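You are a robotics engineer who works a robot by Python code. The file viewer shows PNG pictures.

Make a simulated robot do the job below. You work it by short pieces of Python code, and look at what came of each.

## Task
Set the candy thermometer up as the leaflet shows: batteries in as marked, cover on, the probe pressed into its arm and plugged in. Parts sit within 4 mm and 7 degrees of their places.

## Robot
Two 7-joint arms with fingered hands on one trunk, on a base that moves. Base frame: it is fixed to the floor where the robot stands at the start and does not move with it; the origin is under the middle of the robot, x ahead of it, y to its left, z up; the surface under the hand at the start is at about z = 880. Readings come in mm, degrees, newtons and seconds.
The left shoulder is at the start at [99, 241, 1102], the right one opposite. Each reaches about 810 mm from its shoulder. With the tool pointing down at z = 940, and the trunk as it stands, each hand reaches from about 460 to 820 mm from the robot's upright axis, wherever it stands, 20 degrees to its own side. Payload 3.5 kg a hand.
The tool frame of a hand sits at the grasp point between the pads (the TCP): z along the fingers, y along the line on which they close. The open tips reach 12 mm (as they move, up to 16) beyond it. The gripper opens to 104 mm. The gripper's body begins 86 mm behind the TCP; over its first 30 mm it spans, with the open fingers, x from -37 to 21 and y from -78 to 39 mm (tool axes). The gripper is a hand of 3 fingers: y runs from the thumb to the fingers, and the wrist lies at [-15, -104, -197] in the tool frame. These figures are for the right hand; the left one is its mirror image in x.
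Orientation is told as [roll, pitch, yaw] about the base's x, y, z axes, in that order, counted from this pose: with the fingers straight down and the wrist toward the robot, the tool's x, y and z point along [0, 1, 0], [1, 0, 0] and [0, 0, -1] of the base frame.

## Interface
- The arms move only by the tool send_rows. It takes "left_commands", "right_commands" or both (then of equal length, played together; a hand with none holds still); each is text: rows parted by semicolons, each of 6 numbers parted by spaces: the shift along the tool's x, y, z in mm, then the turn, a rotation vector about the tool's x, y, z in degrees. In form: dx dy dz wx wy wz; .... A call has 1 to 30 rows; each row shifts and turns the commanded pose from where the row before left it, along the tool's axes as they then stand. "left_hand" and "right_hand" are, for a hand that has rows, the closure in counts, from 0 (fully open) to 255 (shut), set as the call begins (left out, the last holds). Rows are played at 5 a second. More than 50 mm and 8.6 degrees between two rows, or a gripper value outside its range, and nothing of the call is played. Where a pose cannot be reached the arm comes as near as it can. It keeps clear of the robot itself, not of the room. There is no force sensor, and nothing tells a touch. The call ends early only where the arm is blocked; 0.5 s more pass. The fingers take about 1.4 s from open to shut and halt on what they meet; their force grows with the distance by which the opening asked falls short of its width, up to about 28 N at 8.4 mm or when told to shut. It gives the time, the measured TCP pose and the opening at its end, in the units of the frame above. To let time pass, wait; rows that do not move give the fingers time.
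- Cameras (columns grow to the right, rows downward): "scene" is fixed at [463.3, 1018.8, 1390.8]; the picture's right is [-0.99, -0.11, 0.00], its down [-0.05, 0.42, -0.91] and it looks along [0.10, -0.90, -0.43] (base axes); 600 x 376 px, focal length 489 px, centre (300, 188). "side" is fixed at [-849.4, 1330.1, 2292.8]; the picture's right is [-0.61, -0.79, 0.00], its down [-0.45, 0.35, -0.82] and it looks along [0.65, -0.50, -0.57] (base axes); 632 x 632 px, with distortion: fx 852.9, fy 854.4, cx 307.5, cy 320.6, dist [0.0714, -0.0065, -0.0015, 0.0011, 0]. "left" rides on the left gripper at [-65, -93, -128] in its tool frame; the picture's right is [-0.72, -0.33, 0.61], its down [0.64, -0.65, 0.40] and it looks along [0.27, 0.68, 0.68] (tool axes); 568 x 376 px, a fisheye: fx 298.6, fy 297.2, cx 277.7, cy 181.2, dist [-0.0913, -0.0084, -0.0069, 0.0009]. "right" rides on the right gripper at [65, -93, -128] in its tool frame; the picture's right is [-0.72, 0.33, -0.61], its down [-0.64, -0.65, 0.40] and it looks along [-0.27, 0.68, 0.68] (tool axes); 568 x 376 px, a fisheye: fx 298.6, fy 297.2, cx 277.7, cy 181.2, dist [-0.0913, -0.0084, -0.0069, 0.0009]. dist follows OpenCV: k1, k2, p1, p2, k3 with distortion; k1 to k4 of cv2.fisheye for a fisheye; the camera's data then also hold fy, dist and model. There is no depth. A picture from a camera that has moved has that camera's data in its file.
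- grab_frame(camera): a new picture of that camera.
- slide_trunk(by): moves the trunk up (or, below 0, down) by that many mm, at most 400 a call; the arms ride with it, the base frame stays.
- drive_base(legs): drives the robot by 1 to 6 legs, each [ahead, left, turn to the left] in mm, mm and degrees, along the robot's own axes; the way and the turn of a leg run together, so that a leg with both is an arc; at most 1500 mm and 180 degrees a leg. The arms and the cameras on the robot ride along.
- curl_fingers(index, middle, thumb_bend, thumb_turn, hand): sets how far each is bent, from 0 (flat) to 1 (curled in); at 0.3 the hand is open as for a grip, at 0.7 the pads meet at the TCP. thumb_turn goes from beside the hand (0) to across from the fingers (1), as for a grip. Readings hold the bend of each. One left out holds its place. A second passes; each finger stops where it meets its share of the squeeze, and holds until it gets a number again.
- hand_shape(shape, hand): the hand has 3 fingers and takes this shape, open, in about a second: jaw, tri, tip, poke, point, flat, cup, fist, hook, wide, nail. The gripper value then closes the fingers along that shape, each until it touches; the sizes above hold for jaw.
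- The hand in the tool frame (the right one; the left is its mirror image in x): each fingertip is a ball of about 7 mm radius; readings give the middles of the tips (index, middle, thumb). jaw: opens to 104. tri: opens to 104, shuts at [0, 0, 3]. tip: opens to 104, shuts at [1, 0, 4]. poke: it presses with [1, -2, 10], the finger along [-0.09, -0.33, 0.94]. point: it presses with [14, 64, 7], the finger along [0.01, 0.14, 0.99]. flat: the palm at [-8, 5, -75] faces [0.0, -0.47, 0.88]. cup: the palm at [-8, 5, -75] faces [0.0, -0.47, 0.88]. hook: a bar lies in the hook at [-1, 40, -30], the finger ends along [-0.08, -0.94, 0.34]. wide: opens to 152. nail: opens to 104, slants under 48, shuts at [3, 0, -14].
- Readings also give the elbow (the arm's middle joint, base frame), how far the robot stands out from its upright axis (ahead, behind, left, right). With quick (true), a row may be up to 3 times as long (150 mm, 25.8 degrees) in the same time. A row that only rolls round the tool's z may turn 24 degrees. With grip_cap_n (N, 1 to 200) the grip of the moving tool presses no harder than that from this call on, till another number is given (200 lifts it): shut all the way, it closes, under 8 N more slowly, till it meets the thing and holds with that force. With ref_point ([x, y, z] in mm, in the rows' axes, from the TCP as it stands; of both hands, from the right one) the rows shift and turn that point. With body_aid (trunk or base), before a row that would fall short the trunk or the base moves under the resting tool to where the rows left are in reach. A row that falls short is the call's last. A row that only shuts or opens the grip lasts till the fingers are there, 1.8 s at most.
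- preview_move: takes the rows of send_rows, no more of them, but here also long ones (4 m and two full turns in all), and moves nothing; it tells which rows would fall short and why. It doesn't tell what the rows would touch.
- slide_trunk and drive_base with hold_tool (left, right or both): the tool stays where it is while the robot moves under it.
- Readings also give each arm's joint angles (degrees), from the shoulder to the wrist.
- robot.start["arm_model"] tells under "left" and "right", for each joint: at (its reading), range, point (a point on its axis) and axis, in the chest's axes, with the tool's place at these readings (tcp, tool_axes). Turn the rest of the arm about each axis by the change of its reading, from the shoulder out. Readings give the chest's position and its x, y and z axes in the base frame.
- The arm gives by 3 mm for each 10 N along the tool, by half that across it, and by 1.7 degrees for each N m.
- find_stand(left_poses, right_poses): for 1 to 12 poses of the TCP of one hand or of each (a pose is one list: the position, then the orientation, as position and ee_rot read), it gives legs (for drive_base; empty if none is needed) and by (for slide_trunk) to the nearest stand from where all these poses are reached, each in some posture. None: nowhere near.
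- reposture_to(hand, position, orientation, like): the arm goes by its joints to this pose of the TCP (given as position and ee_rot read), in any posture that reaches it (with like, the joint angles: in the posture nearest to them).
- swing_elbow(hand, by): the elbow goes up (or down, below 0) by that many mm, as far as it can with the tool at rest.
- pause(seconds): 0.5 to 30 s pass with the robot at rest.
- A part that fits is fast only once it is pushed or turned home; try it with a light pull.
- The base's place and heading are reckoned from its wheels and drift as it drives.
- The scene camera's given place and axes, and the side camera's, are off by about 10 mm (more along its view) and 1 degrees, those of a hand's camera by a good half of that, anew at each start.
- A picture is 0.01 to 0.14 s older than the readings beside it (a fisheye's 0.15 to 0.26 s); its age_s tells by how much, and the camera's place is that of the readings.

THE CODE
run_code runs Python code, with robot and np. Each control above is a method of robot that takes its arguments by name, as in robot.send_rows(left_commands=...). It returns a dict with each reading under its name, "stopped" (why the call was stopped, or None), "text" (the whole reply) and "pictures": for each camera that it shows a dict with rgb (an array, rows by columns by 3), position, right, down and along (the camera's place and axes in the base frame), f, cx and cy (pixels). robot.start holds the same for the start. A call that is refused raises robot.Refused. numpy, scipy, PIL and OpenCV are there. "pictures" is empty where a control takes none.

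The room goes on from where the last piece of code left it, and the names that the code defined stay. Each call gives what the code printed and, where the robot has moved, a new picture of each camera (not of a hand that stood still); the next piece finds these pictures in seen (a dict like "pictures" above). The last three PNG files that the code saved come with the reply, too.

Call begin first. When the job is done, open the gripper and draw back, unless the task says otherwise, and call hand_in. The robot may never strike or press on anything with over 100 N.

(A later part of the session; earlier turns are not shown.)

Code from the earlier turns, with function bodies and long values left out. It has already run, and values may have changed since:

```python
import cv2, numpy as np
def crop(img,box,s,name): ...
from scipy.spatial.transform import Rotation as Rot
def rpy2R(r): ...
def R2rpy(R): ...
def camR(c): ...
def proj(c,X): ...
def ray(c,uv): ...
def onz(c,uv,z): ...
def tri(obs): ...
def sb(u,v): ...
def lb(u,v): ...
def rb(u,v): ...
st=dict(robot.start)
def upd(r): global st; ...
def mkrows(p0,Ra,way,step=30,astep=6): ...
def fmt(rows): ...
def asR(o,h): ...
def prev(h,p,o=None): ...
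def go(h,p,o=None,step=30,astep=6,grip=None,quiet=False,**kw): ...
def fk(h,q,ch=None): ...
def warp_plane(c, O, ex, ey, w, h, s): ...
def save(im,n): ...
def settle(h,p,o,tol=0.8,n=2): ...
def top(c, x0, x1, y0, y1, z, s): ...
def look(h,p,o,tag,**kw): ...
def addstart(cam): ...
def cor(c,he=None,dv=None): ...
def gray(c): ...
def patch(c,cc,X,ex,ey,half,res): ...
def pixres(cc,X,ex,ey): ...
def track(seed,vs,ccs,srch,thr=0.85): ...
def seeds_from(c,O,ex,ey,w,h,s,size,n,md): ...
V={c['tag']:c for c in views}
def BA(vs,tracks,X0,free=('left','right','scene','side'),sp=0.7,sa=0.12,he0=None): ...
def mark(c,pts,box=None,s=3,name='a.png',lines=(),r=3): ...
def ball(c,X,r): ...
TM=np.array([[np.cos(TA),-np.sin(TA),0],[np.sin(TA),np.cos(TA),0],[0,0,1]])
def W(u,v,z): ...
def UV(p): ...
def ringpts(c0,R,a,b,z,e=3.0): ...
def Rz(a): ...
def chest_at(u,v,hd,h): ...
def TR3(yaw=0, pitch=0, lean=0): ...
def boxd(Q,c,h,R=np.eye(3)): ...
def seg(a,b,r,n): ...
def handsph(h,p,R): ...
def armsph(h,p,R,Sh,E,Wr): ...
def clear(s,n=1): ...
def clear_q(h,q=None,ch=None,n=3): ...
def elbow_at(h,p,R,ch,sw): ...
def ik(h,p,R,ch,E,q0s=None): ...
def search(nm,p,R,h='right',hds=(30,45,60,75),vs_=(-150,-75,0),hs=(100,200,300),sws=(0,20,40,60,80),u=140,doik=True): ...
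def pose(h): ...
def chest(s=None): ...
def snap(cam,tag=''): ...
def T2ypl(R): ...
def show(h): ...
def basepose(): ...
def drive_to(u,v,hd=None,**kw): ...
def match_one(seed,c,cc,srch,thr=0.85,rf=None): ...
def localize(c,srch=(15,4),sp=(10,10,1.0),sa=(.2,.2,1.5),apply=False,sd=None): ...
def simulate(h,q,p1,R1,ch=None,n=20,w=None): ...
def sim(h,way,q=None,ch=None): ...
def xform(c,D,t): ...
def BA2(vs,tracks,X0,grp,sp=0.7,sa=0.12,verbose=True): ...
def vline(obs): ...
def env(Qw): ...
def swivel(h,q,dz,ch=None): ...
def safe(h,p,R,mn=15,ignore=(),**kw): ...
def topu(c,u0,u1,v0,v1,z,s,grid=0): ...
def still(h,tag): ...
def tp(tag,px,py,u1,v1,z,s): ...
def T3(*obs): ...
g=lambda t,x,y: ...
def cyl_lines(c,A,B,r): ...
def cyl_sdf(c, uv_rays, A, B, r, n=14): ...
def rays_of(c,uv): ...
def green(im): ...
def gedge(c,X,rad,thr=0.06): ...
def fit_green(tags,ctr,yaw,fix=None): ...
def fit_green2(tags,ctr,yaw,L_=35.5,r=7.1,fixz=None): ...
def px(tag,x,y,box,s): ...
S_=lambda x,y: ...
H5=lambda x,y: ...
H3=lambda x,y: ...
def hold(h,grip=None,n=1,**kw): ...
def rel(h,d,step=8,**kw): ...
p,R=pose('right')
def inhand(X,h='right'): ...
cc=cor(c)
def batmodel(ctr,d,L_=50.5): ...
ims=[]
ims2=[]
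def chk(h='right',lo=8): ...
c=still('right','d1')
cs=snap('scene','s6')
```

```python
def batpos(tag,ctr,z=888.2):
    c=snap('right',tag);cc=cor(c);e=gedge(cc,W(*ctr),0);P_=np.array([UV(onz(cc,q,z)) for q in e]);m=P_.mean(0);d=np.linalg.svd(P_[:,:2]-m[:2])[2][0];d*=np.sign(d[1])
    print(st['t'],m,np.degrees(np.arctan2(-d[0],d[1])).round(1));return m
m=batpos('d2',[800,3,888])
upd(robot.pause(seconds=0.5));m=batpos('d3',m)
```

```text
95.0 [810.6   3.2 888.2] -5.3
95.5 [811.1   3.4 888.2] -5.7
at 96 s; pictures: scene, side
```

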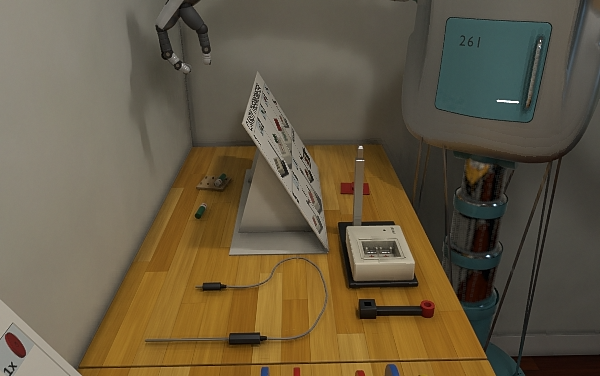

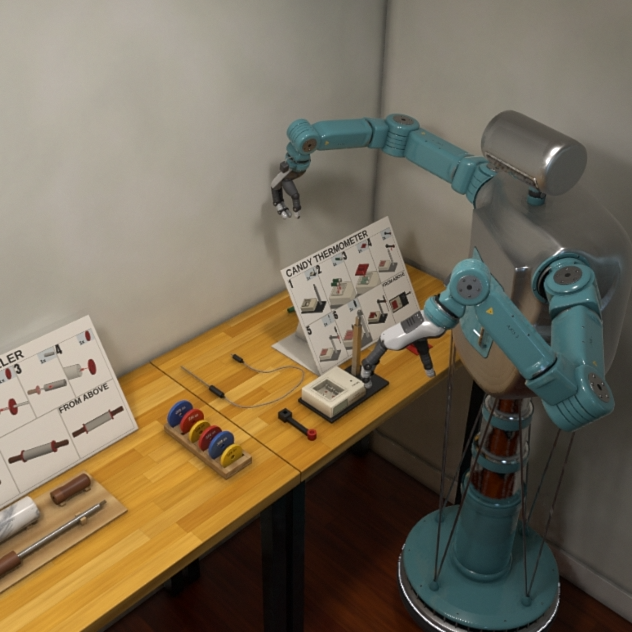

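```python
for dz in(0,40,70):
    q=swivel('right',st['right_joint angles'],dz);print(dz,q.round())
    q=sim('right',[(W(800,0,1100),TR3(-5,18)),(W(808,-4,950),TR3(-5,15))],q)
    for th in(14,11,8): sim('right',[(W(811,-4,893),TR3(-5.5,th))],q)
```

```text
0 [ 106.   62.  -95.   82. -101.   94. -106.]
 sim [ 800.    0. 1100.] [  94.   69. -100.   87. -108.   79.  -98.] err 0 elb [ 656. -269. 1360.] min (37, 'back', 'fing') end [(37, 'back', 'fing'), (78, 'leaf', 'fing')]
 sim [808.  -4. 950.] [  77.   61. -107.   76. -116.   57.  -90.] err 0 elb [ 655. -234. 1308.] min (30, 'leaf', 'wrist') end [(30, 'leaf', 'wrist'), (32, 'back', 'fing')]
 sim [811.  -4. 893.] [  70.   55. -108.   66. -117.   50.  -87.] err 0 elb [ 648. -209. 1278.] min (3, 'leaf', 'fore') end [(3, 'leaf', 'fore'), (29, 'table', 'fing')]
 sim [811.  -4. 893.] [  71.   55. -109.   69. -123.   51.  -82.] err 0 elb [ 648. -211. 1279.] min (-4, 'leaf', 'fore') end [(-4, 'leaf', 'fore'), (31, 'table', 'fing')]
 sim [811.  -4. 893.] [  71.   55. -109.   71. -128.   52.  -76.] err 0 elb [ 648. -212. 1279.] min (-12, 'leaf', 'fore') end [(-12, 'leaf', 'fore'), (34, 'table', 'fing')]
40 [ 123.   59. -120.   82.  -91.   85. -105.]
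 sim [ 800.    0. 1100.] [ 113.   66. -126.   87. -100.   70.  -96.] err 0 elb [ 655. -260. 1395.] min (37, 'back', 'fing') end [(37, 'back', 'fing'), (78, 'leaf', 'fing')]
 sim [808.  -4. 950.] [  92.   57. -130.   76. -107.   49.  -85.] err 0 elb [ 658. -212. 1340.] min (30, 'leaf', 'wrist') end [(30, 'leaf', 'wrist'), (32, 'back', 'fing')]
 sim [811.  -4. 893.] [  82.   51. -130.   66. -107.   42.  -83.] err 0 elb [ 651. -185. 1305.] min (8, 'leaf', 'fore') end [(8, 'leaf', 'fore'), (29, 'table', 'fing')]
 sim [811.  -4. 893.] [  83.   51. -132.   69. -114.   42.  -76.] err 0 elb [ 652. -185. 1307.] min (0, 'leaf', 'fore') end [(0, 'leaf', 'fore'), (31, 'table', 'fing')]
 sim [811.  -4. 893.] [  83.   50. -132.   71. -121.   44.  -69.] err 0 elb [ 652. -184. 1307.] min (-9, 'leaf', 'fore') end [(-9, 'leaf', 'fore'), (34, 'table', 'fing')]
70 [ 133.   55. -137.   82.  -83.   77. -105.]
 sim [ 800.    0. 1100.] [ 123.   61. -143.   87.  -93.   63.  -95.] err 0 elb [ 652. -248. 1424.] min (37, 'back', 'fing') end [(37, 'back', 'fing'), (78, 'leaf', 'fing')]
 sim [808.  -4. 950.] [  99.   52. -145.   76. -101.   42.  -83.] err 0 elb [ 657. -192. 1360.] min (30, 'leaf', 'wrist') end [(30, 'leaf', 'wrist'), (32, 'back', 'fing')]
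 sim [811.  -4. 893.] [  88.   47. -143.   66. -101.   36.  -80.] err 0 elb [ 650. -166. 1320.] min (9, 'leaf', 'fore') end [(9, 'leaf', 'fore'), (29, 'table', 'fing')]
 sim [811.  -4. 893.] [  89.   46. -145.   69. -108.   37.  -72.] err 0 elb [ 650. -164. 1322.] min (1, 'leaf', 'fore') end [(1, 'leaf', 'fore'), (31, 'table', 'fing')]
 sim [811.  -4. 893.] [  89.   46. -146.   71. -115.   38.  -64.] err 0 elb [ 650. -162. 1324.] min (-7, 'leaf', 'fore') end [(-7, 'leaf', 'fore'), (34, 'table', 'fing')]
at 96 s; pictures: none, as the robot has not moved
```

```python
upd(robot.swing_elbow(hand='right',by=35));show('right')
safe('right',W(800,0,1100),TR3(-5,20),step=20)
safe('right',W(810,-4,925),TR3(-5.5,20),step=15)
c=still('right','d4')
x1,g1=fit_green2(['d4'],[811,3,888],-5.5,fixz=888)
save(topu(cor(c),760,860,-60,50,888,7,10),'a.png')
sim('right',[(W(812,-4,894),TR3(-5.5,20)),(W(805,-4,897),TR3(40,15)),(W(800,-4,895),TR3(85,0))])
```

```text
right uvz [ 780.    39.5 1221.3] ypl [ 0.1 20.1 -0.2] w 26.0 J [ 120.   60. -115.   82.  -93.   87. -105.] elb [ 651. -238. 1429.] [(54, 'back', 'fing'), (133, 'leaf', 'fing'), (153, 'rwall', 'elbow')]
right uvz [ 801.6   -1.2 1098.7] ypl [-5.1 20.2 -0.1] w 26.0 J [ 107.   66. -118.   85. -100.   73.  -99.] elb [ 657. -262. 1383.] [(33, 'back', 'fing'), (80, 'leaf', 'fing'), (128, 'rwall', 'elbow')]
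right uvz [812.2  -0.9 924.6] ypl [-5.4 20.   0.4] w 26.0 J [  82.   56. -119.   67. -101.   49.  -96.] elb [ 658. -206. 1310.] [(22, 'back', 'fing'), (38, 'leaf', 'fore'), (57, 'table', 'fing')]
['d4'] [810.29   2.2  888.    -5.19] med 0.38
 sim [812.  -4. 894.] [  77.   53. -119.   61.  -99.   45.  -98.] err 0 elb [ 652. -194. 1289.] min (20, 'leaf', 'fore') end [(20, 'leaf', 'fore'), (22, 'back', 'fing')]
 sim [805.  -4. 897.] [  77.   58. -119.   67.  -97.   29. -143.] err 0 elb [ 655. -223. 1295.] min (19, 'leaf', 'fore') end [(20, 'leaf', 'fore'), (28, 'wedge', 'cam')]
 sim [800.  -4. 895.] [  32.   49.  -27.   48.  -89.   52. -172.] err 253 elb [ 610. -247. 1188.] min (-26, 'leaf', 'fore') end [(-26, 'leaf', 'fore'), (11, 'back', 'palm')]
at 102 s; pictures: scene, right, side, a.png
```

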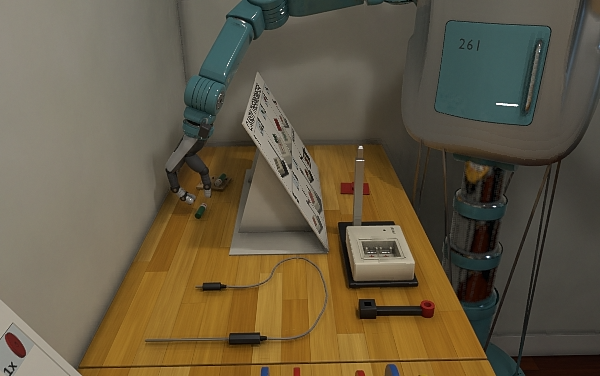

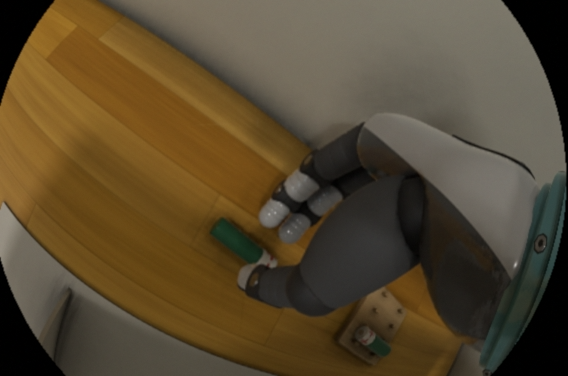

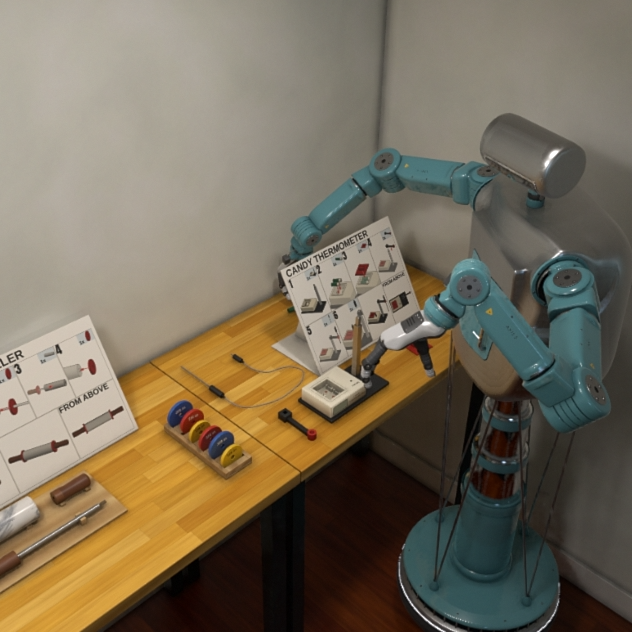

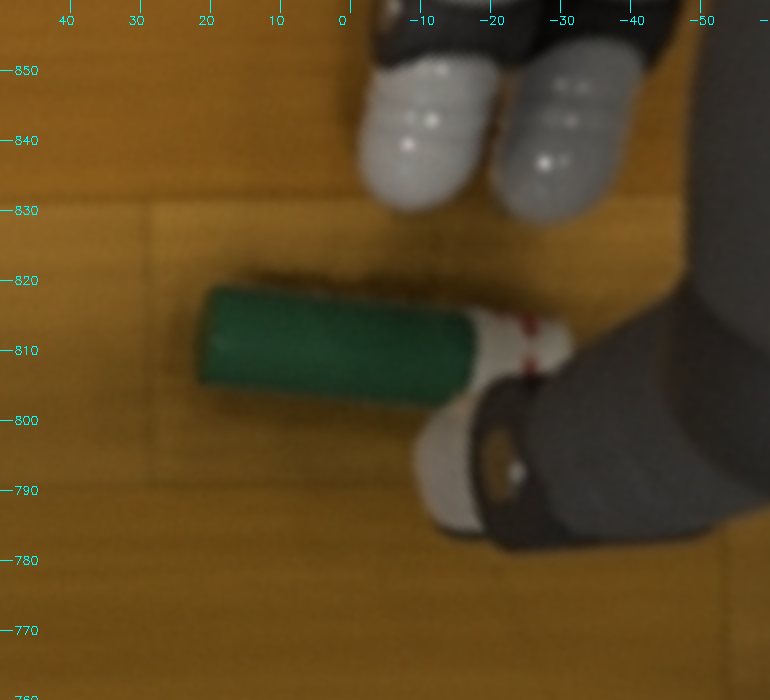

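```python
B=W(809.6,-5.0,888.2);Rg=TR3(-5.2,20)
pg=B-Rg@np.array([-2,0,7.2]);print(UV(pg))
sim('right',[(pg,Rg),(W(820,-4,897),TR3(25,15)),(W(825,-4,895),TR3(52,0))])
hold('right',205)
safe('right',pg+[0,0,5],Rg,mn=12,ignore=('table',),step=6);print(st['right_fingertips'])
for i in range(3):
    safe('right',pg+[0,0,3-2*i],Rg,mn=12,ignore=('table',),step=6);print(st['right_fingertips'])
c=still('right','d5');cs=cor(snap('scene','s7'));p,R=pose('right');tips=[p+R@np.array(t) for t in st['right_fingertips']];print(UV(tips))
save(np.hstack([mark(cor(c),[],(190,180,330,320),5,None),mark(cs,[],(180,190,215,225),20,None)]),'a.png')
```

```text
[812.2  -3.2 895. ]
 sim [812.2  -3.2 895. ] [  78.   53. -119.   61.  -99.   45.  -98.] err 0 elb [ 652. -194. 1289.] min (21, 'leaf', 'fore') end [(21, 'leaf', 'fore'), (22, 'back', 'fing')]
 sim [820.  -4. 897.] [  78.   56. -120.   65. -102.   33. -125.] err 0 elb [ 654. -213. 1293.] min (21, 'back', 'fing') end [(22, 'leaf', 'fore'), (24, 'back', 'fing')]
 sim [825.  -4. 895.] [  75.   63. -121.   70. -120.    8. -134.] err 0 elb [ 653. -251. 1292.] min (10, 'leaf', 'fore') end [(10, 'leaf', 'fore'), (14, 'wedge', 'cam')]
right w 19.5 [[5.4, 17.4, 4.1], [-10.2, 16.3, 4.3], [-0.2, -17.4, 3.9]]
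right uvz [810.3  -3.7 901.1] ypl [-5.6 19.9 -0.2] w 21.3 J [  80.   53. -122.   63.  -99.   46.  -97.] elb [ 653. -197. 1295.] [(23, 'back', 'fing'), (25, 'leaf', 'fore'), (32, 'table', 'fing')]
[[6.1, 18.1, 3.8], [-11.3, 17.4, 4.0], [-0.4, -17.8, 3.4]]
right uvz [813.   -4.3 897.2] ypl [-5.1 20.   0.2] w 21.2 J [  79.   53. -121.   62.  -98.   45.  -98.] elb [ 651. -195. 1293.] [(20, 'back', 'fing'), (24, 'leaf', 'fore'), (29, 'table', 'fing')]
[[5.6, 16.9, 3.5], [-11.3, 17.4, 4.0], [-0.4, -17.8, 3.4]]
right uvz [810.3  -1.5 895.7] ypl [-5.1 20.   0.2] w 21.2 J [  79.   52. -121.   62.  -98.   45.  -98.] elb [ 650. -193. 1291.] [(21, 'back', 'fing'), (23, 'leaf', 'fore'), (29, 'table', 'fing')]
[[5.6, 16.9, 3.5], [-11.3, 17.4, 4.0], [-0.4, -17.8, 3.4]]
right uvz [812.8  -2.5 897. ] ypl [-5.3 19.8 -0.1] w 20.5 J [  79.   52. -121.   61.  -98.   45.  -98.] elb [ 653. -194. 1292.] [(20, 'back', 'fing'), (23, 'leaf', 'fore'), (28, 'table', 'fing')]
[[6.4, 15.6, 3.5], [-11.0, 17.2, 3.7], [-0.4, -17.8, 3.4]]
[[826.7   2.7 888.5]
 [826.5 -14.7 887.8]
 [794.8  -1.2 899.9]]
at 107 s; pictures: scene, right, side, a.png
```

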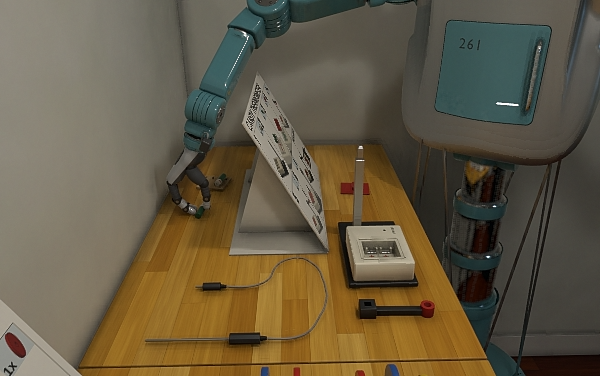

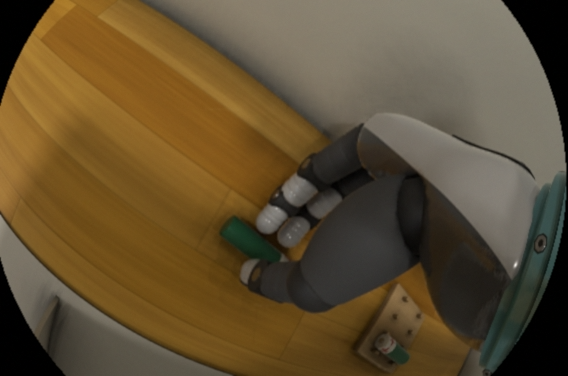

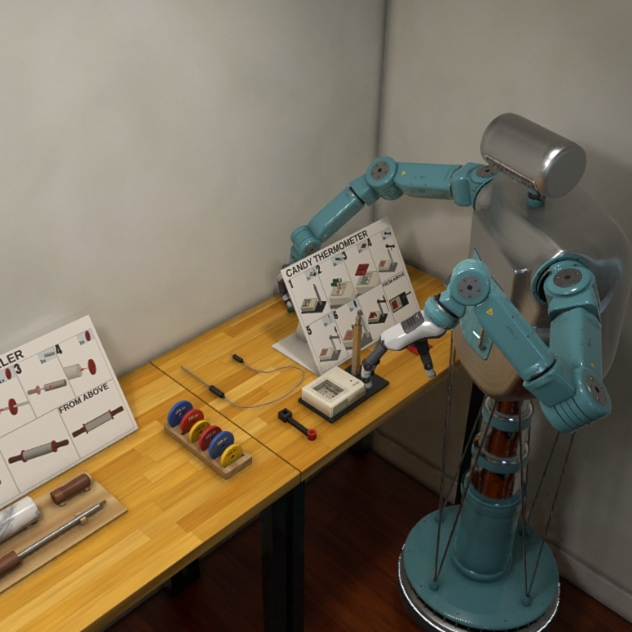

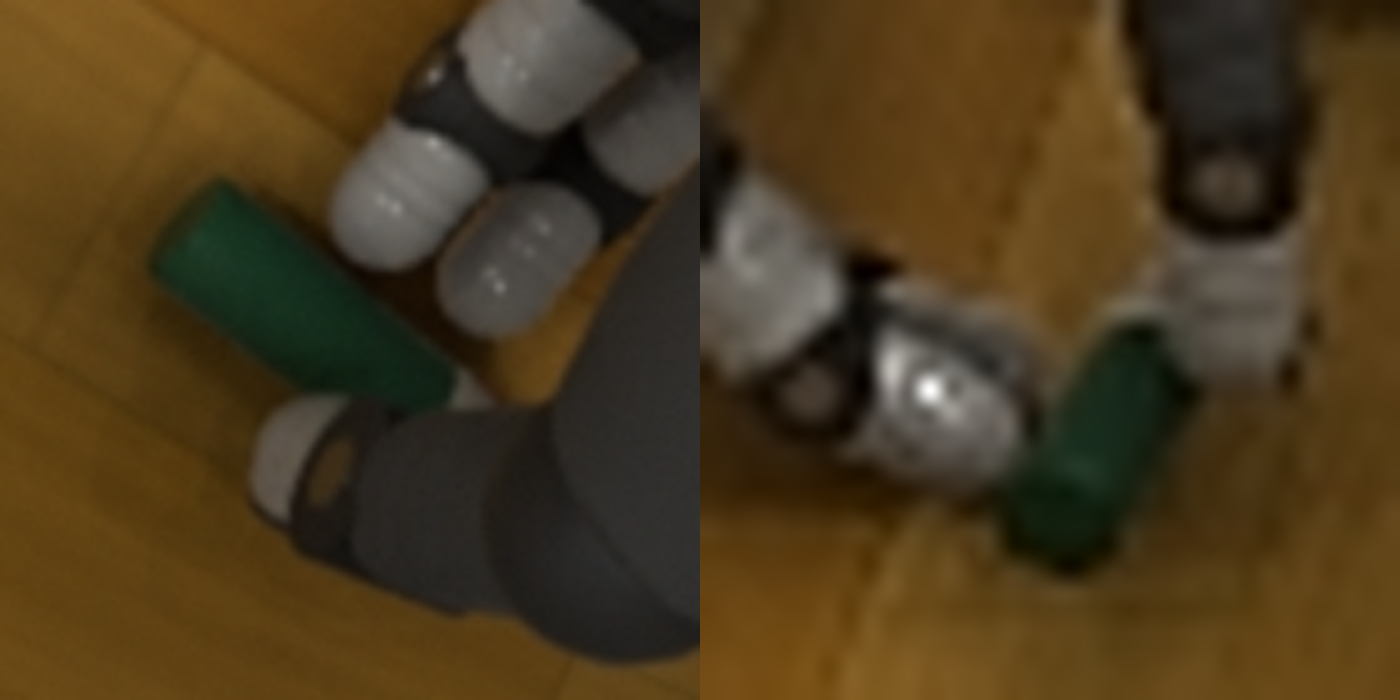

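```python
for u,v in((830,-4),(835,-50),(840,-60)):
    for yaw in(25,35,45,55):
        sim('right',[(W(u,v,893),TR3(yaw,3))])
```

```text
sim [830.  -4. 893.] [  78.   59. -125.   73. -137.   28.  -90.] err 0 elb [ 656. -227. 1297.] min (1, 'leaf', 'fore') end [(1, 'leaf', 'fore'), (20, 'wedge', 'cam')]
 sim [830.  -4. 893.] [  78.   60. -125.   72. -134.   21. -103.] err 0 elb [ 656. -234. 1296.] min (6, 'leaf', 'fore') end [(6, 'leaf', 'fore'), (19, 'wedge', 'cam')]
 sim [830.  -4. 893.] [  79.   60. -128.   69. -120.   12. -123.] err 0 elb [ 656. -234. 1298.] min (13, 'leaf', 'fore') end [(14, 'leaf', 'fore'), (21, 'wedge', 'cam')]
 sim [830.  -4. 893.] [  73.   61. -119.   65.  -81.   11. -172.] err 11 elb [ 653. -242. 1288.] min (17, 'leaf', 'fore') end [(18, 'leaf', 'fore'), (27, 'wedge', 'cam')]
 sim [835. -50. 893.] [  77.   65. -125.   77. -142.   26.  -89.] err 0 elb [ 654. -263. 1302.] min (4, 'leaf', 'fore') end [(4, 'leaf', 'fore'), (21, 'back', 'fing')]
 sim [835. -50. 893.] [  77.   66. -125.   75. -137.   18. -103.] err 0 elb [ 654. -268. 1302.] min (9, 'leaf', 'fore') end [(9, 'leaf', 'fore'), (23, 'wedge', 'cam')]
 sim [835. -50. 893.] [  79.   66. -130.   72. -121.    9. -125.] err 0 elb [ 655. -265. 1305.] min (16, 'leaf', 'fore') end [(17, 'leaf', 'fore'), (25, 'wedge', 'cam')]
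 sim [835. -50. 893.] [  64.   68. -106.   67.  -78.   13. -172.] err 52 elb [ 647. -283. 1283.] min (17, 'leaf', 'fore') end [(17, 'leaf', 'fore'), (23, 'back', 'palm')]
 sim [840. -60. 893.] [  77.   66. -125.   76. -141.   25.  -91.] err 0 elb [ 654. -268. 1302.] min (7, 'leaf', 'fore') end [(7, 'leaf', 'fore'), (16, 'back', 'fing')]
 sim [840. -60. 893.] [  77.   67. -125.   74. -136.   16. -105.] err 0 elb [ 653. -273. 1302.] min (12, 'leaf', 'fore') end [(12, 'leaf', 'fore'), (19, 'back', 'fing')]
 sim [840. -60. 893.] [  80.   66. -132.   71. -116.    7. -130.] err 0 elb [ 655. -267. 1307.] min (18, 'back', 'fing') end [(20, 'leaf', 'fore'), (23, 'back', 'fing')]
 sim [840. -60. 893.] [  57.   69.  -96.   66.  -77.   16. -172.] err 71 elb [ 643. -293. 1275.] min (14, 'back', 'palm') end [(14, 'back', 'palm'), (16, 'leaf', 'fore')]
at 107 s; pictures: none, as the robot has not moved
```

```python
CMD={'left':pose('left'),'right':(W(812,-3.2,894.3),Rg)}
def resync(h): CMD[h]=pose(h)
def blend(h,g=0.35):
    p,R=CMD[h];pm,Rm=pose(h);rv=Rot.from_matrix(R.T@Rm).as_rotvec()
    CMD[h]=(p+g*(pm-p),R@Rot.from_rotvec(g*rv).as_matrix())
def path(h,way,step=30,astep=6,grip=None,quiet=False,gain=0.35,**kw):
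    p0,Ra=CMD[h];rows=mkrows(p0,Ra,way,step,astep);r=None
    for i in range(0,len(rows),30):
        a={h+'_commands':fmt(rows[i:i+30])};a.update(kw)
        if grip is not None:a[h+'_hand']=int(grip)
        r=upd(robot.send_rows(**a))
        if r.get('stopped'):break
    if r.get('stopped'): resync(h)
    else:
        CMD[h]=(np.array(way[-1][0],float),way[-1][1]);e=UV(pose(h)[0]-CMD[h][0])
        if np.linalg.norm(e)>4:print('  off by',e)
        blend(h,gain)
    if not quiet:show(h)
    return r
def go(h,p,o=None,**kw): return path(h,[(np.array(p,float),CMD[h][1] if o is None else asR(o,h))],**kw)
def rel(h,d,step=8,**kw): return go(h,CMD[h][0]+TM@np.array(d,float),CMD[h][1],step=step,**kw)
def still(h,tag,g=0.25):
    upd(robot.pause(seconds=0.5));blend(h,g);return snap(h,tag)
go('right',W(812,-3.2,895.5),Rg,gain=0)
hold('right',255,grip_cap_n=5);hold('right',n=1)
c=still('right','d6',0)
go('right',W(812,-3.2,899),Rg,gain=0,step=2);print(st['right_fingertips'])
c=still('right','d7',0);cs=cor(snap('scene','s8'))
save(np.hstack([mark(cor(V['d6']),[],(200,190,320,310),4,None),mark(cor(V['d7']),[],(200,190,320,310),4,None),mark(cs,[],(185,195,215,225),16,None)]),'a.png')
```

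```text
right uvz [812.6  -2.2 897.7] ypl [-5.2 19.8 -0.1] w 20.2 J [  79.   52. -121.   61.  -98.   45.  -98.] elb [ 651. -192. 1291.] [(21, 'back', 'fing'), (23, 'leaf', 'fore'), (30, 'table', 'fing')]
right w 8.5 [[6.4, 9.9, 4.1], [-10.6, 9.9, 2.9], [-0.1, -12.6, 3.2]]
right w 8.6 [[6.3, 8.6, 4.7], [-10.3, 9.3, 3.5], [0.1, -12.1, 1.9]]
right uvz [813.3  -4.3 898.8] ypl [-5.3 19.8 -0.4] w 6.4 J [  79.   53. -121.   62.  -98.   46.  -98.] elb [ 650. -192. 1295.] [(21, 'back', 'fing'), (24, 'leaf', 'fore'), (32, 'table', 'fing')]
[[5.1, 5.1, 3.7], [-10.0, 7.0, 3.4], [0.1, -8.4, 1.5]]
at 111 s; pictures: scene, right, side, a.png
```

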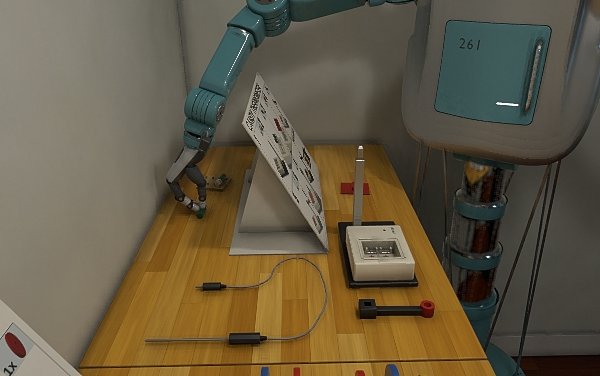

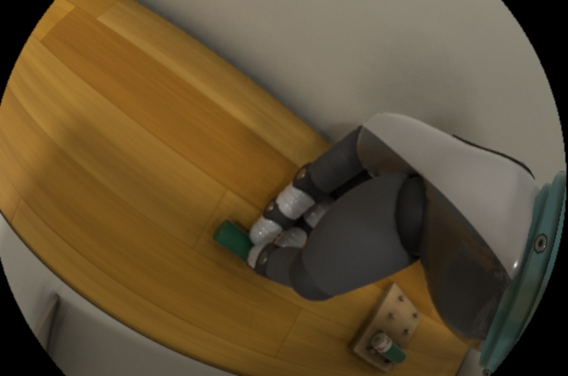

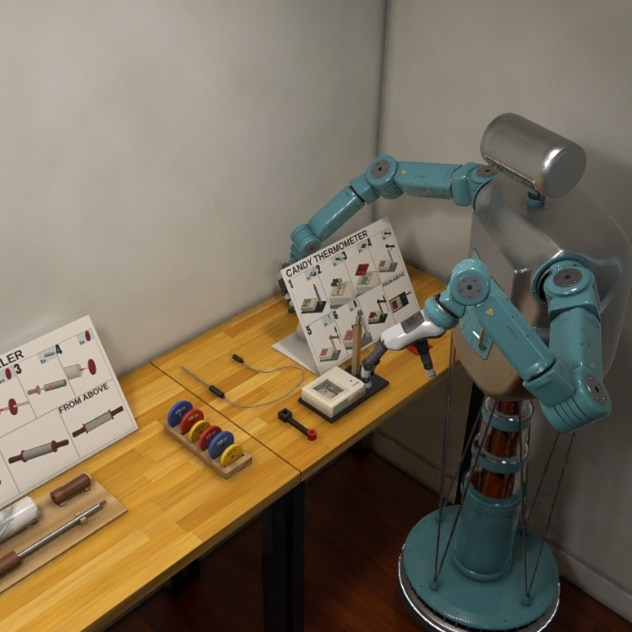

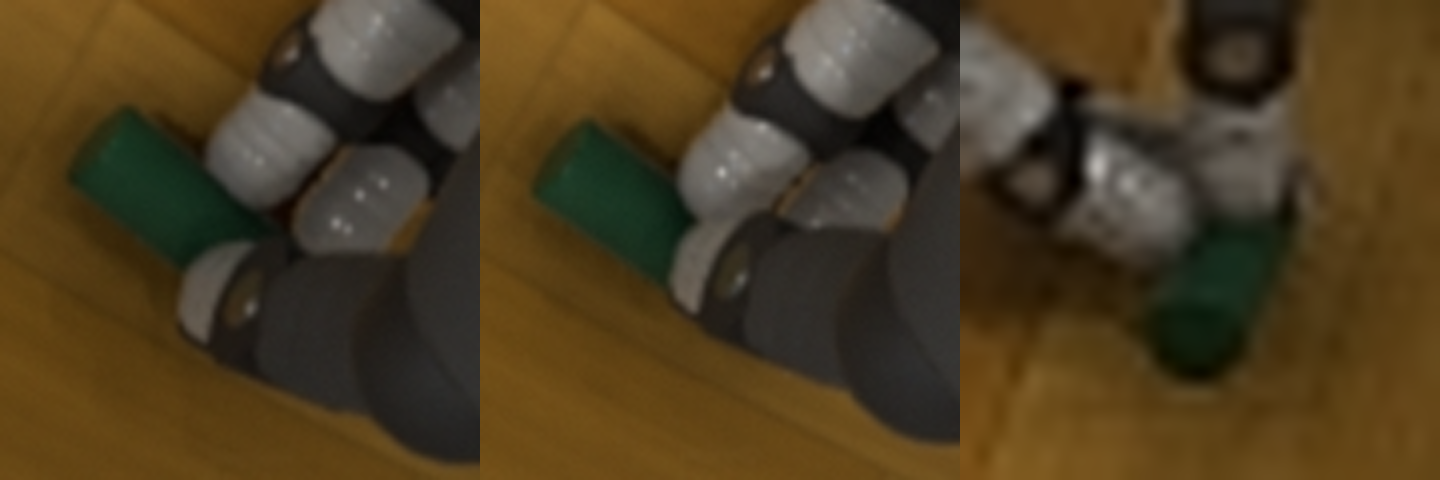

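```python
hold('right',195);upd(robot.pause(seconds=1))
safe('right',W(810,-3,930),Rg,mn=12,ignore=('table',),step=8)
upd(robot.pause(seconds=2))
c=still('right','d8');x1,g1=fit_green2(['d8'],[808,3,888],-5.5,fixz=888)
ch=chest()
for nm,p,R in(('b1',W(808,-5,892),TR3(85,0)),('b2',W(785,-158,899),TR3(82,0)),('b1hi',W(800,-5,1200),TR3(85,0)),('b2hi',W(790,-100,1200),TR3(82,0))):
    for sw in(10,30,50,70):
        e=elbow_at('right',p,R,ch,sw)
        if not e:print(nm,'far');break
        so=ik('right',p,R,ch,e[1],[[80,50,-110,70,-60,50,100],[80,50,-110,70,120,-50,-80],[20,70,-40,70,-40,50,90]])
        print(nm,sw,round(e[3]),clear(armsph('right',p,R,*e[:3]),3),[x.round().astype(int).tolist() for x in so])
```

```text
right w 23.6 [[6.9, 19.0, 3.1], [-11.0, 18.0, 3.5], [-0.1, -21.3, 2.9]]
right uvz [811.9  -4.7 930.5] ypl [-5.3 19.8 -0.4] w 24.4 J [  84.   56. -121.   68. -100.   50.  -96.] elb [ 656. -206. 1314.] [(24, 'back', 'fing'), (40, 'leaf', 'fore'), (62, 'table', 'fing')]
['d8'] [799.27   3.81 888.    -3.08] med 0.42
b1 10 541 [(-2, 'leaf', 'fore'), (35, 'wedge', 'fore'), (38, 'table', 'fing')] [[43, 60, -68, 55, -58, 36, 115], [43, 60, -68, 55, 122, -36, -65]]
b1 30 541 [(15, 'leaf', 'fore'), (38, 'table', 'fing'), (38, 'wedge', 'cam')] [[61, 61, -101, 55, -29, 29, 102], [61, 61, -101, 55, 151, -29, -78]]
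b1 50 541 [(27, 'leaf', 'fore'), (38, 'table', 'fing'), (38, 'wedge', 'cam')] [[77, 57, -133, 55, 7, 27, 81]]
b1 70 541 [(31, 'leaf', 'fore'), (38, 'table', 'fing'), (38, 'wedge', 'cam')] []
b2 10 502 [(-3, 'rwall', 'elbow'), (22, 'leaf', 'fore'), (45, 'table', 'fing')] [[-17, 69, -7, 72, -62, 38, 109], [-17, 69, -6, 72, 118, -39, -71]]
b2 30 502 [(13, 'rwall', 'elbow'), (25, 'leaf', 'fore'), (45, 'table', 'fing')] [[0, 80, -39, 72, -34, 29, 94], [-1, 80, -38, 72, 146, -30, -85]]
b2 50 502 [(27, 'leaf', 'fore'), (44, 'rwall', 'elbow'), (45, 'table', 'fing')] [[72, 81, -127, 72, 4, 26, 69]]
b2 70 502 [(29, 'leaf', 'fore'), (45, 'table', 'fing'), (50, 'wedge', 'cam')] []
b1hi 10 465 [(57, 'rwall', 'elbow'), (58, 'back', 'wrist'), (132, 'leaf', 'fing')] [[145, 77, -146, 85, -60, 54, 146], [145, 77, -146, 85, 120, -54, -34]]
b1hi 30 465 [(58, 'back', 'wrist'), (76, 'rwall', 'elbow'), (132, 'leaf', 'fing')] []
b1hi 50 465 [(58, 'back', 'wrist'), (113, 'rwall', 'elbow'), (132, 'leaf', 'fing')] []
b1hi 70 465 [(58, 'back', 'wrist'), (132, 'leaf', 'fing'), (163, 'rwall', 'elbow')] []
b2hi 10 436 [(-16, 'rwall', 'elbow'), (72, 'back', 'flange'), (123, 'leaf', 'fing')] [[38, 104, -40, 95, -57, 55, 142], [38, 104, -40, 95, 123, -55, -38]]
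b2hi 30 436 [(7, 'rwall', 'elbow'), (72, 'back', 'flange'), (123, 'leaf', 'fing')] [[14, 115, -31, 95, -35, 44, 128], [14, 115, -31, 95, 145, -44, -52]]
b2hi 50 436 [(50, 'rwall', 'elbow'), (72, 'back', 'flange'), (123, 'leaf', 'fing')] [[-1, 128, -33, 95, -6, 39, 106]]
b2hi 70 436 [(72, 'back', 'flange'), (108, 'rwall', 'elbow'), (123, 'leaf', 'fing')] [[-13, 139, -38, 95, 25, 41, 83]]
at 117 s; pictures: scene, right, side
```

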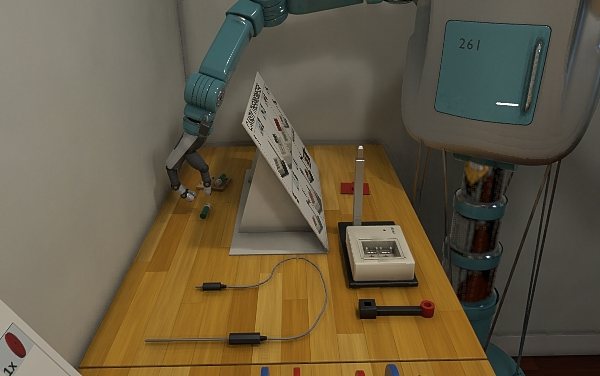

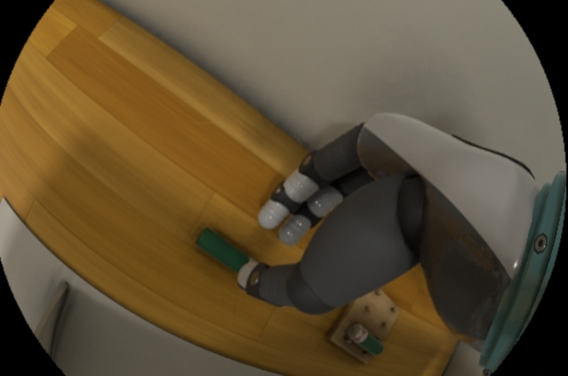

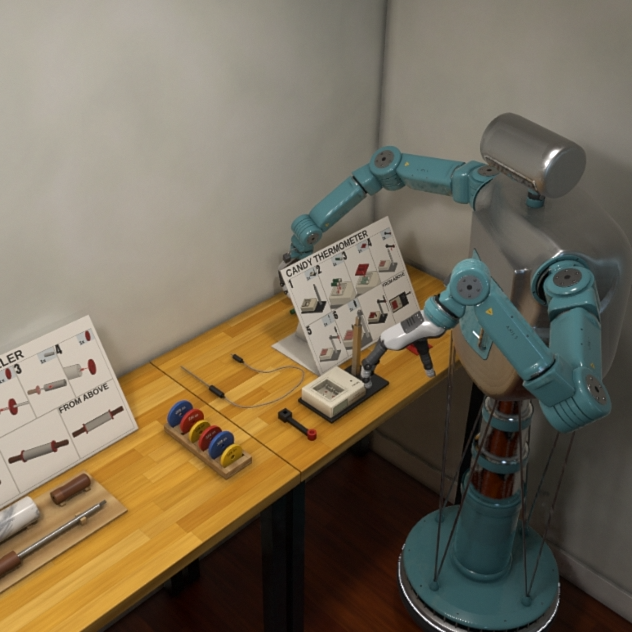

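```python
safe('right',W(800,0,1100),TR3(-5,20),step=20)
safe('right',W(770,20,1240),TR3(0,20),step=20)
safe('right',W(680,40,1260),TR3(0,20),step=20)
upd(robot.hand_shape(shape='tip',hand='right'));print(st['right_fingertips'],st['right_gripper_width'],st['right_bend'])
hold('right',125,grip_cap_n=200);hold('right',n=2)
c=still('right','tip50');cs=snap('scene','s9');crop(cs['rgb'],(170,0,290,80),8,'a.png')
```

```text
right uvz [ 801.     0.4 1099.8] ypl [-5.2 19.9 -0.5] w 24.4 J [ 106.   67. -116.   86. -101.   74.  -98.] elb [ 656. -259. 1382.] [(34, 'back', 'fing'), (80, 'leaf', 'fing'), (128, 'rwall', 'elbow')]
right uvz [ 769.8   19.2 1240.9] ypl [-0.3 19.8  0.1] w 24.4 J [ 123.   64. -112.   88.  -94.   93. -104.] elb [ 652. -259. 1424.] [(64, 'back', 'fing'), (129, 'rwall', 'elbow'), (144, 'leaf', 'fing')]
right uvz [ 680.    40.3 1261.6] ypl [-0.3 19.7  0.2] w 24.4 J [ 126.   62. -109.  104.  -90.   98.  -86.] elb [ 647. -250. 1439.] [(133, 'leaf', 'fing'), (136, 'rwall', 'elbow'), (153, 'back', 'fing')]
[[0.6, 58.5, 1.9], [-8.9, -4.5, -43.5], [0.0, -59.2, 1.9]] 99.0 [0.31, 0.9, 0.34, 0.99]
right w 51.2 [[-0.2, 32.5, 3.4], [-10.0, -4.0, -46.9], [-0.3, -34.3, 2.9]]
right w 52.1 [[0.5, 34.1, 4.4], [-10.0, -4.0, -46.9], [0.6, -34.7, 2.9]]
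at 127 s; pictures: scene, right, side, a.png
```

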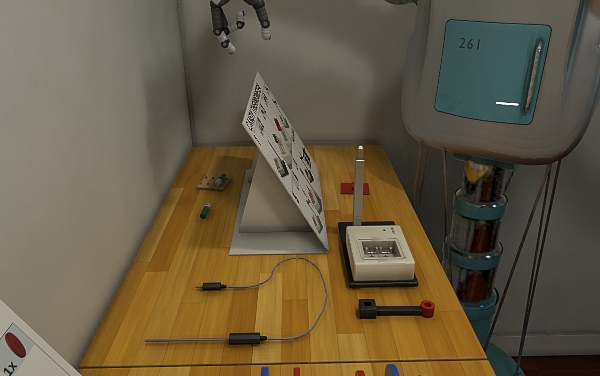

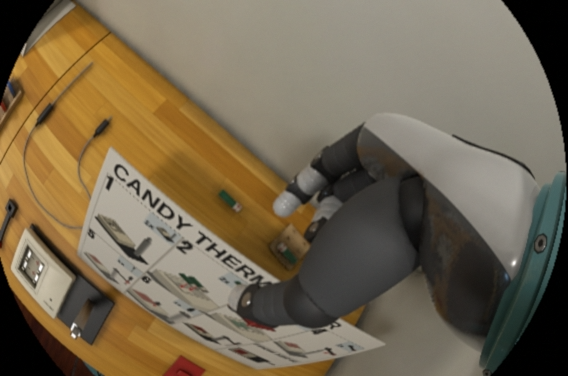

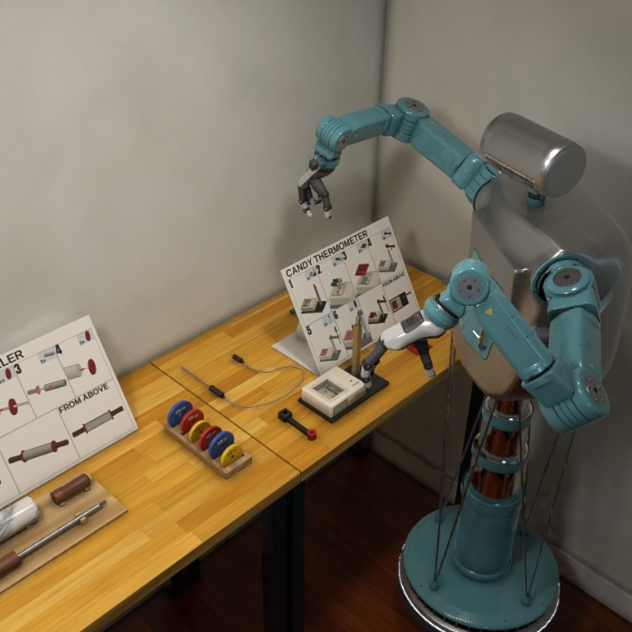

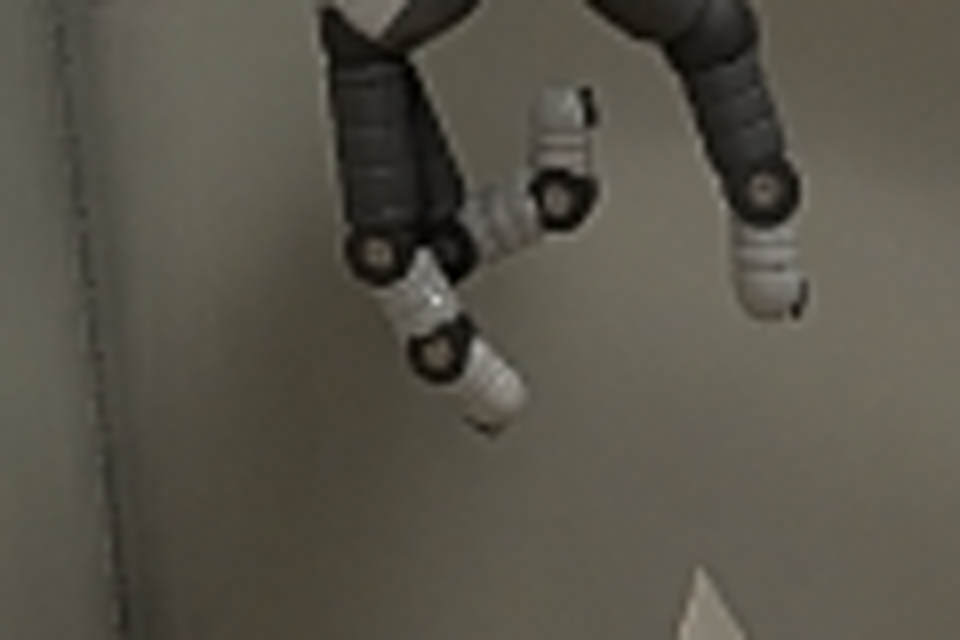

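```python
def jpath(h,q0,q1,n):
    q0=np.array(q0,float);q1=np.array(q1,float);p0,Ra=fk(h,q0)[:2];way=[]
    for t in np.linspace(0,1,n+1)[1:]:
        p,R=fk(h,q0+(q1-q0)*t)[:2];way.append((p,R))
    return way
def simq(h,way,q=None,ch=None,n=4,ignore=()):
    q=st[h+'_joint angles'] if q is None else q;cl=(999,);er=0
    for p,R in way:
        o=simulate(h,q,p,R,ch,n=n);q=o[-1][0];cl=min([cl]+[c_ for x,_ in o for c_ in clear_q(h,x,ch,8) if c_[1] not in ignore]);er=max([er]+[e for _,e in o])
    p,R,pts,_=fk(h,q,ch);print(' simq',q.round(),'err %.0f'%er,cl,UV(p),T2ypl(R),'elb',UV(pts[3]).round());return q,cl,er
q0=np.array(st['right_joint angles']);q1=q0.copy();q1[6]=130
way1=jpath('right',q0,q1,28);q,_,_=simq('right',way1)
q=sim('right',[(W(720,30,1250),TR3(110,0)),(W(790,10,1200),TR3(95,0)),(W(795,0,1050),TR3(87,0,3)),(W(799,-3,940),TR3(87,0,3)),(W(799,-3,892),TR3(87,0,3))],q)
```

```text
simq [ 126.   62. -109.  104.  -90.   98.  130.] err 0 (112, 'leaf', 'fing') [ 733.2   -9.  1276.8] [131.8  49.6 -16.2] elb [ 648. -253. 1439.]
 sim [ 720.   30. 1250.] [ 116.   76. -102.   90.  -60.   73.  138.] err 0 elb [ 647. -308. 1392.] min (81, 'rwall', 'elbow') end [(81, 'rwall', 'elbow'), (94, 'back', 'wrist')]
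 sim [ 790.   10. 1200.] [ 111.   78. -105.   82.  -63.   64.  139.] err 0 elb [ 646. -316. 1378.] min (50, 'back', 'wrist') end [(50, 'back', 'wrist'), (73, 'rwall', 'elbow')]
 sim [ 795.    0. 1050.] [  93.   76. -112.   79.  -54.   41.  132.] err 0 elb [ 649. -308. 1346.] min (35, 'leaf', 'cam') end [(35, 'leaf', 'cam'), (49, 'back', 'wrist')]
 sim [799.  -3. 940.] [  71.   66. -107.   63.  -34.   33.  110.] err 0 elb [ 652. -267. 1296.] min (18, 'leaf', 'cam') end [(41, 'leaf', 'cam'), (45, 'back', 'wrist')]
 sim [799.  -3. 892.] [  61.   60. -101.   52.  -27.   34.  100.] err 0 elb [ 645. -244. 1261.] min (15, 'leaf', 'fore') end [(15, 'leaf', 'fore'), (38, 'table', 'fing')]
at 127 s; pictures: none, as the robot has not moved
```

```python
p0,Ra=fk('right',q0)[:2];pc,Rcm=CMD['right']
way=[(p-p0+pc,R@Ra.T@Rcm) for p,R in way1]
path('right',way,step=30,astep=8.4)
safe('right',W(720,30,1250),TR3(110,0),step=20)
safe('right',W(790,10,1200),TR3(95,0,3),step=20)
for dz in(0,15):
    q=swivel('right',st['right_joint angles'],dz);print(q.round())
    sim('right',[(W(800,0,1050),TR3(87,0,5)),(W(799,-3,940),TR3(87,0,5)),(W(799,-3,892),TR3(87,0,5))],q)
```

```text
right uvz [ 733.2   -9.1 1273.8] ypl [132.1  49.8 -16.2] w 52.1 J [ 125.   63. -108.  104.  -90.   98.  130.] elb [ 647. -254. 1434.] [(109, 'leaf', 'fing'), (134, 'rwall', 'elbow'), (138, 'wedge', 'fing')]
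right uvz [ 720.1   30.1 1249.1] ypl [110.4   0.2   0. ] w 52.1 J [ 115.   76. -100.   89.  -60.   73.  138.] elb [ 647. -307. 1387.] [(80, 'rwall', 'elbow'), (95, 'back', 'wrist'), (131, 'leaf', 'fing')]
right uvz [ 788.3    9.1 1198.4] ypl [95.2 -0.3  3.2] w 52.1 J [ 108.   76. -102.   78.  -60.   67.  137.] elb [ 647. -310. 1374.] [(39, 'back', 'wrist'), (79, 'rwall', 'elbow'), (126, 'leaf', 'fing')]
[ 108.   76. -102.   78.  -60.   67.  137.]
 sim [ 800.    0. 1050.] [  89.   75. -109.   74.  -51.   44.  129.] err 0 elb [ 650. -301. 1342.] min (37, 'back', 'wrist') end [(37, 'back', 'wrist'), (44, 'leaf', 'cam')]
 sim [799.  -3. 940.] [  69.   65. -104.   60.  -33.   36.  109.] err 0 elb [ 651. -262. 1291.] min (26, 'leaf', 'cam') end [(38, 'back', 'wrist'), (45, 'leaf', 'cam')]
 sim [799.  -3. 892.] [ 60.  58. -99.  48. -26.  38. 100.] err 0 elb [ 642. -238. 1255.] min (14, 'leaf', 'fore') end [(14, 'leaf', 'fore'), (38, 'back', 'wrist')]
[ 120.   75. -119.   78.  -55.   64.  135.]
 sim [ 800.    0. 1050.] [ 100.   73. -123.   74.  -44.   41.  126.] err 0 elb [ 652. -295. 1355.] min (37, 'back', 'wrist') end [(37, 'back', 'wrist'), (44, 'leaf', 'cam')]
 sim [799.  -3. 940.] [  75.   64. -115.   60.  -25.   35.  104.] err 0 elb [ 653. -255. 1300.] min (26, 'leaf', 'cam') end [(38, 'back', 'wrist'), (45, 'leaf', 'cam')]
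 sim [799.  -3. 892.] [  65.   58. -109.   48.  -17.   37.   95.] err 0 elb [ 645. -231. 1263.] min (18, 'leaf', 'fore') end [(18, 'leaf', 'fore'), (38, 'back', 'wrist')]
at 137 s; pictures: scene, right, side
```

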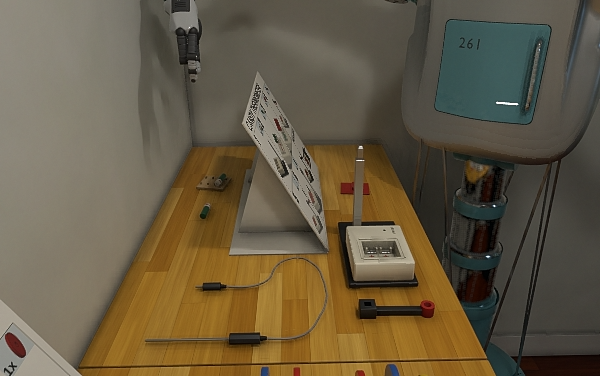

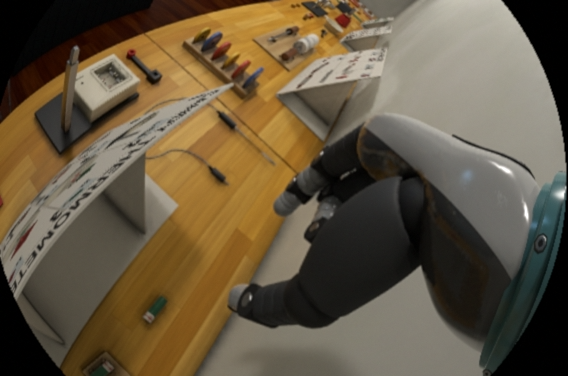

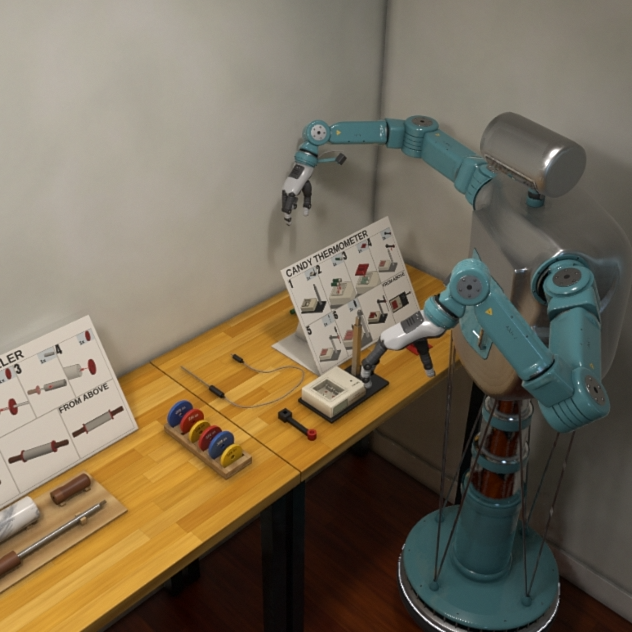

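```python
safe('right',W(802,0,1050),TR3(87,0,5),step=15)
upd(robot.swing_elbow(hand='right',by=20));show('right')
safe('right',W(803,-3,960),TR3(87,0,5),step=12,grip=100)
safe('right',W(799,-3,925),TR3(87,0,4),step=12)
c=still('right','e1');print(st['right_fingertips'],st['right_gripper_width'])
x1,g1=fit_green2(['e1'],[799,3,888],-3,fixz=888)
x1,g1=fit_green2(['e1','d8'],[799,3,888],-3)
save(topu(cor(c),750,850,-60,50,888,7,10),'a.png')
sim('right',[(W(799,-3,892),TR3(87,0,4))])
```

```text
right uvz [ 800.4    0.2 1048.2] ypl [86.9  0.1  5.1] w 52.1 J [  91.   75. -111.   74.  -50.   44.  129.] elb [ 651. -299. 1342.] [(37, 'back', 'wrist'), (44, 'leaf', 'cam'), (88, 'rwall', 'elbow')]
right uvz [ 800.6    0.2 1048.4] ypl [86.9  0.1  5.1] w 52.1 J [ 102.   72. -127.   74.  -41.   40.  124.] elb [ 653. -292. 1363.] [(36, 'back', 'wrist'), (45, 'leaf', 'cam'), (98, 'rwall', 'elbow')]
right uvz [803.6  -3.6 960.7] ypl [86.9  0.1  5.1] w 61.2 J [  82.   66. -119.   62.  -27.   36.  107.] elb [ 654. -259. 1312.] [(34, 'back', 'wrist'), (39, 'leaf', 'cam'), (74, 'wedge', 'cam')]
right uvz [801.7  -3.8 925.2] ypl [86.9  0.   4.2] w 61.2 J [  74.   63. -115.   59.  -22.   34.  102.] elb [ 655. -249. 1290.] [(40, 'back', 'wrist'), (42, 'leaf', 'fore'), (57, 'wedge', 'cam')]
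[[0.3, 38.5, 4.1], [-10.0, -4.0, -46.9], [0.8, -39.3, 2.9]] 61.2
['e1'] [801.26   2.81 888.    -3.19] med 0.52
['e1', 'd8'] [799.25   5.22 892.33  -2.69] med 0.73
 sim [799.  -3. 892.] [  67.   59. -111.   51.  -17.   35.   95.] err 0 elb [ 647. -235. 1265.] min (19, 'leaf', 'fore') end [(19, 'leaf', 'fore'), (38, 'table', 'fing')]
at 144 s; pictures: scene, right, side, a.png
```

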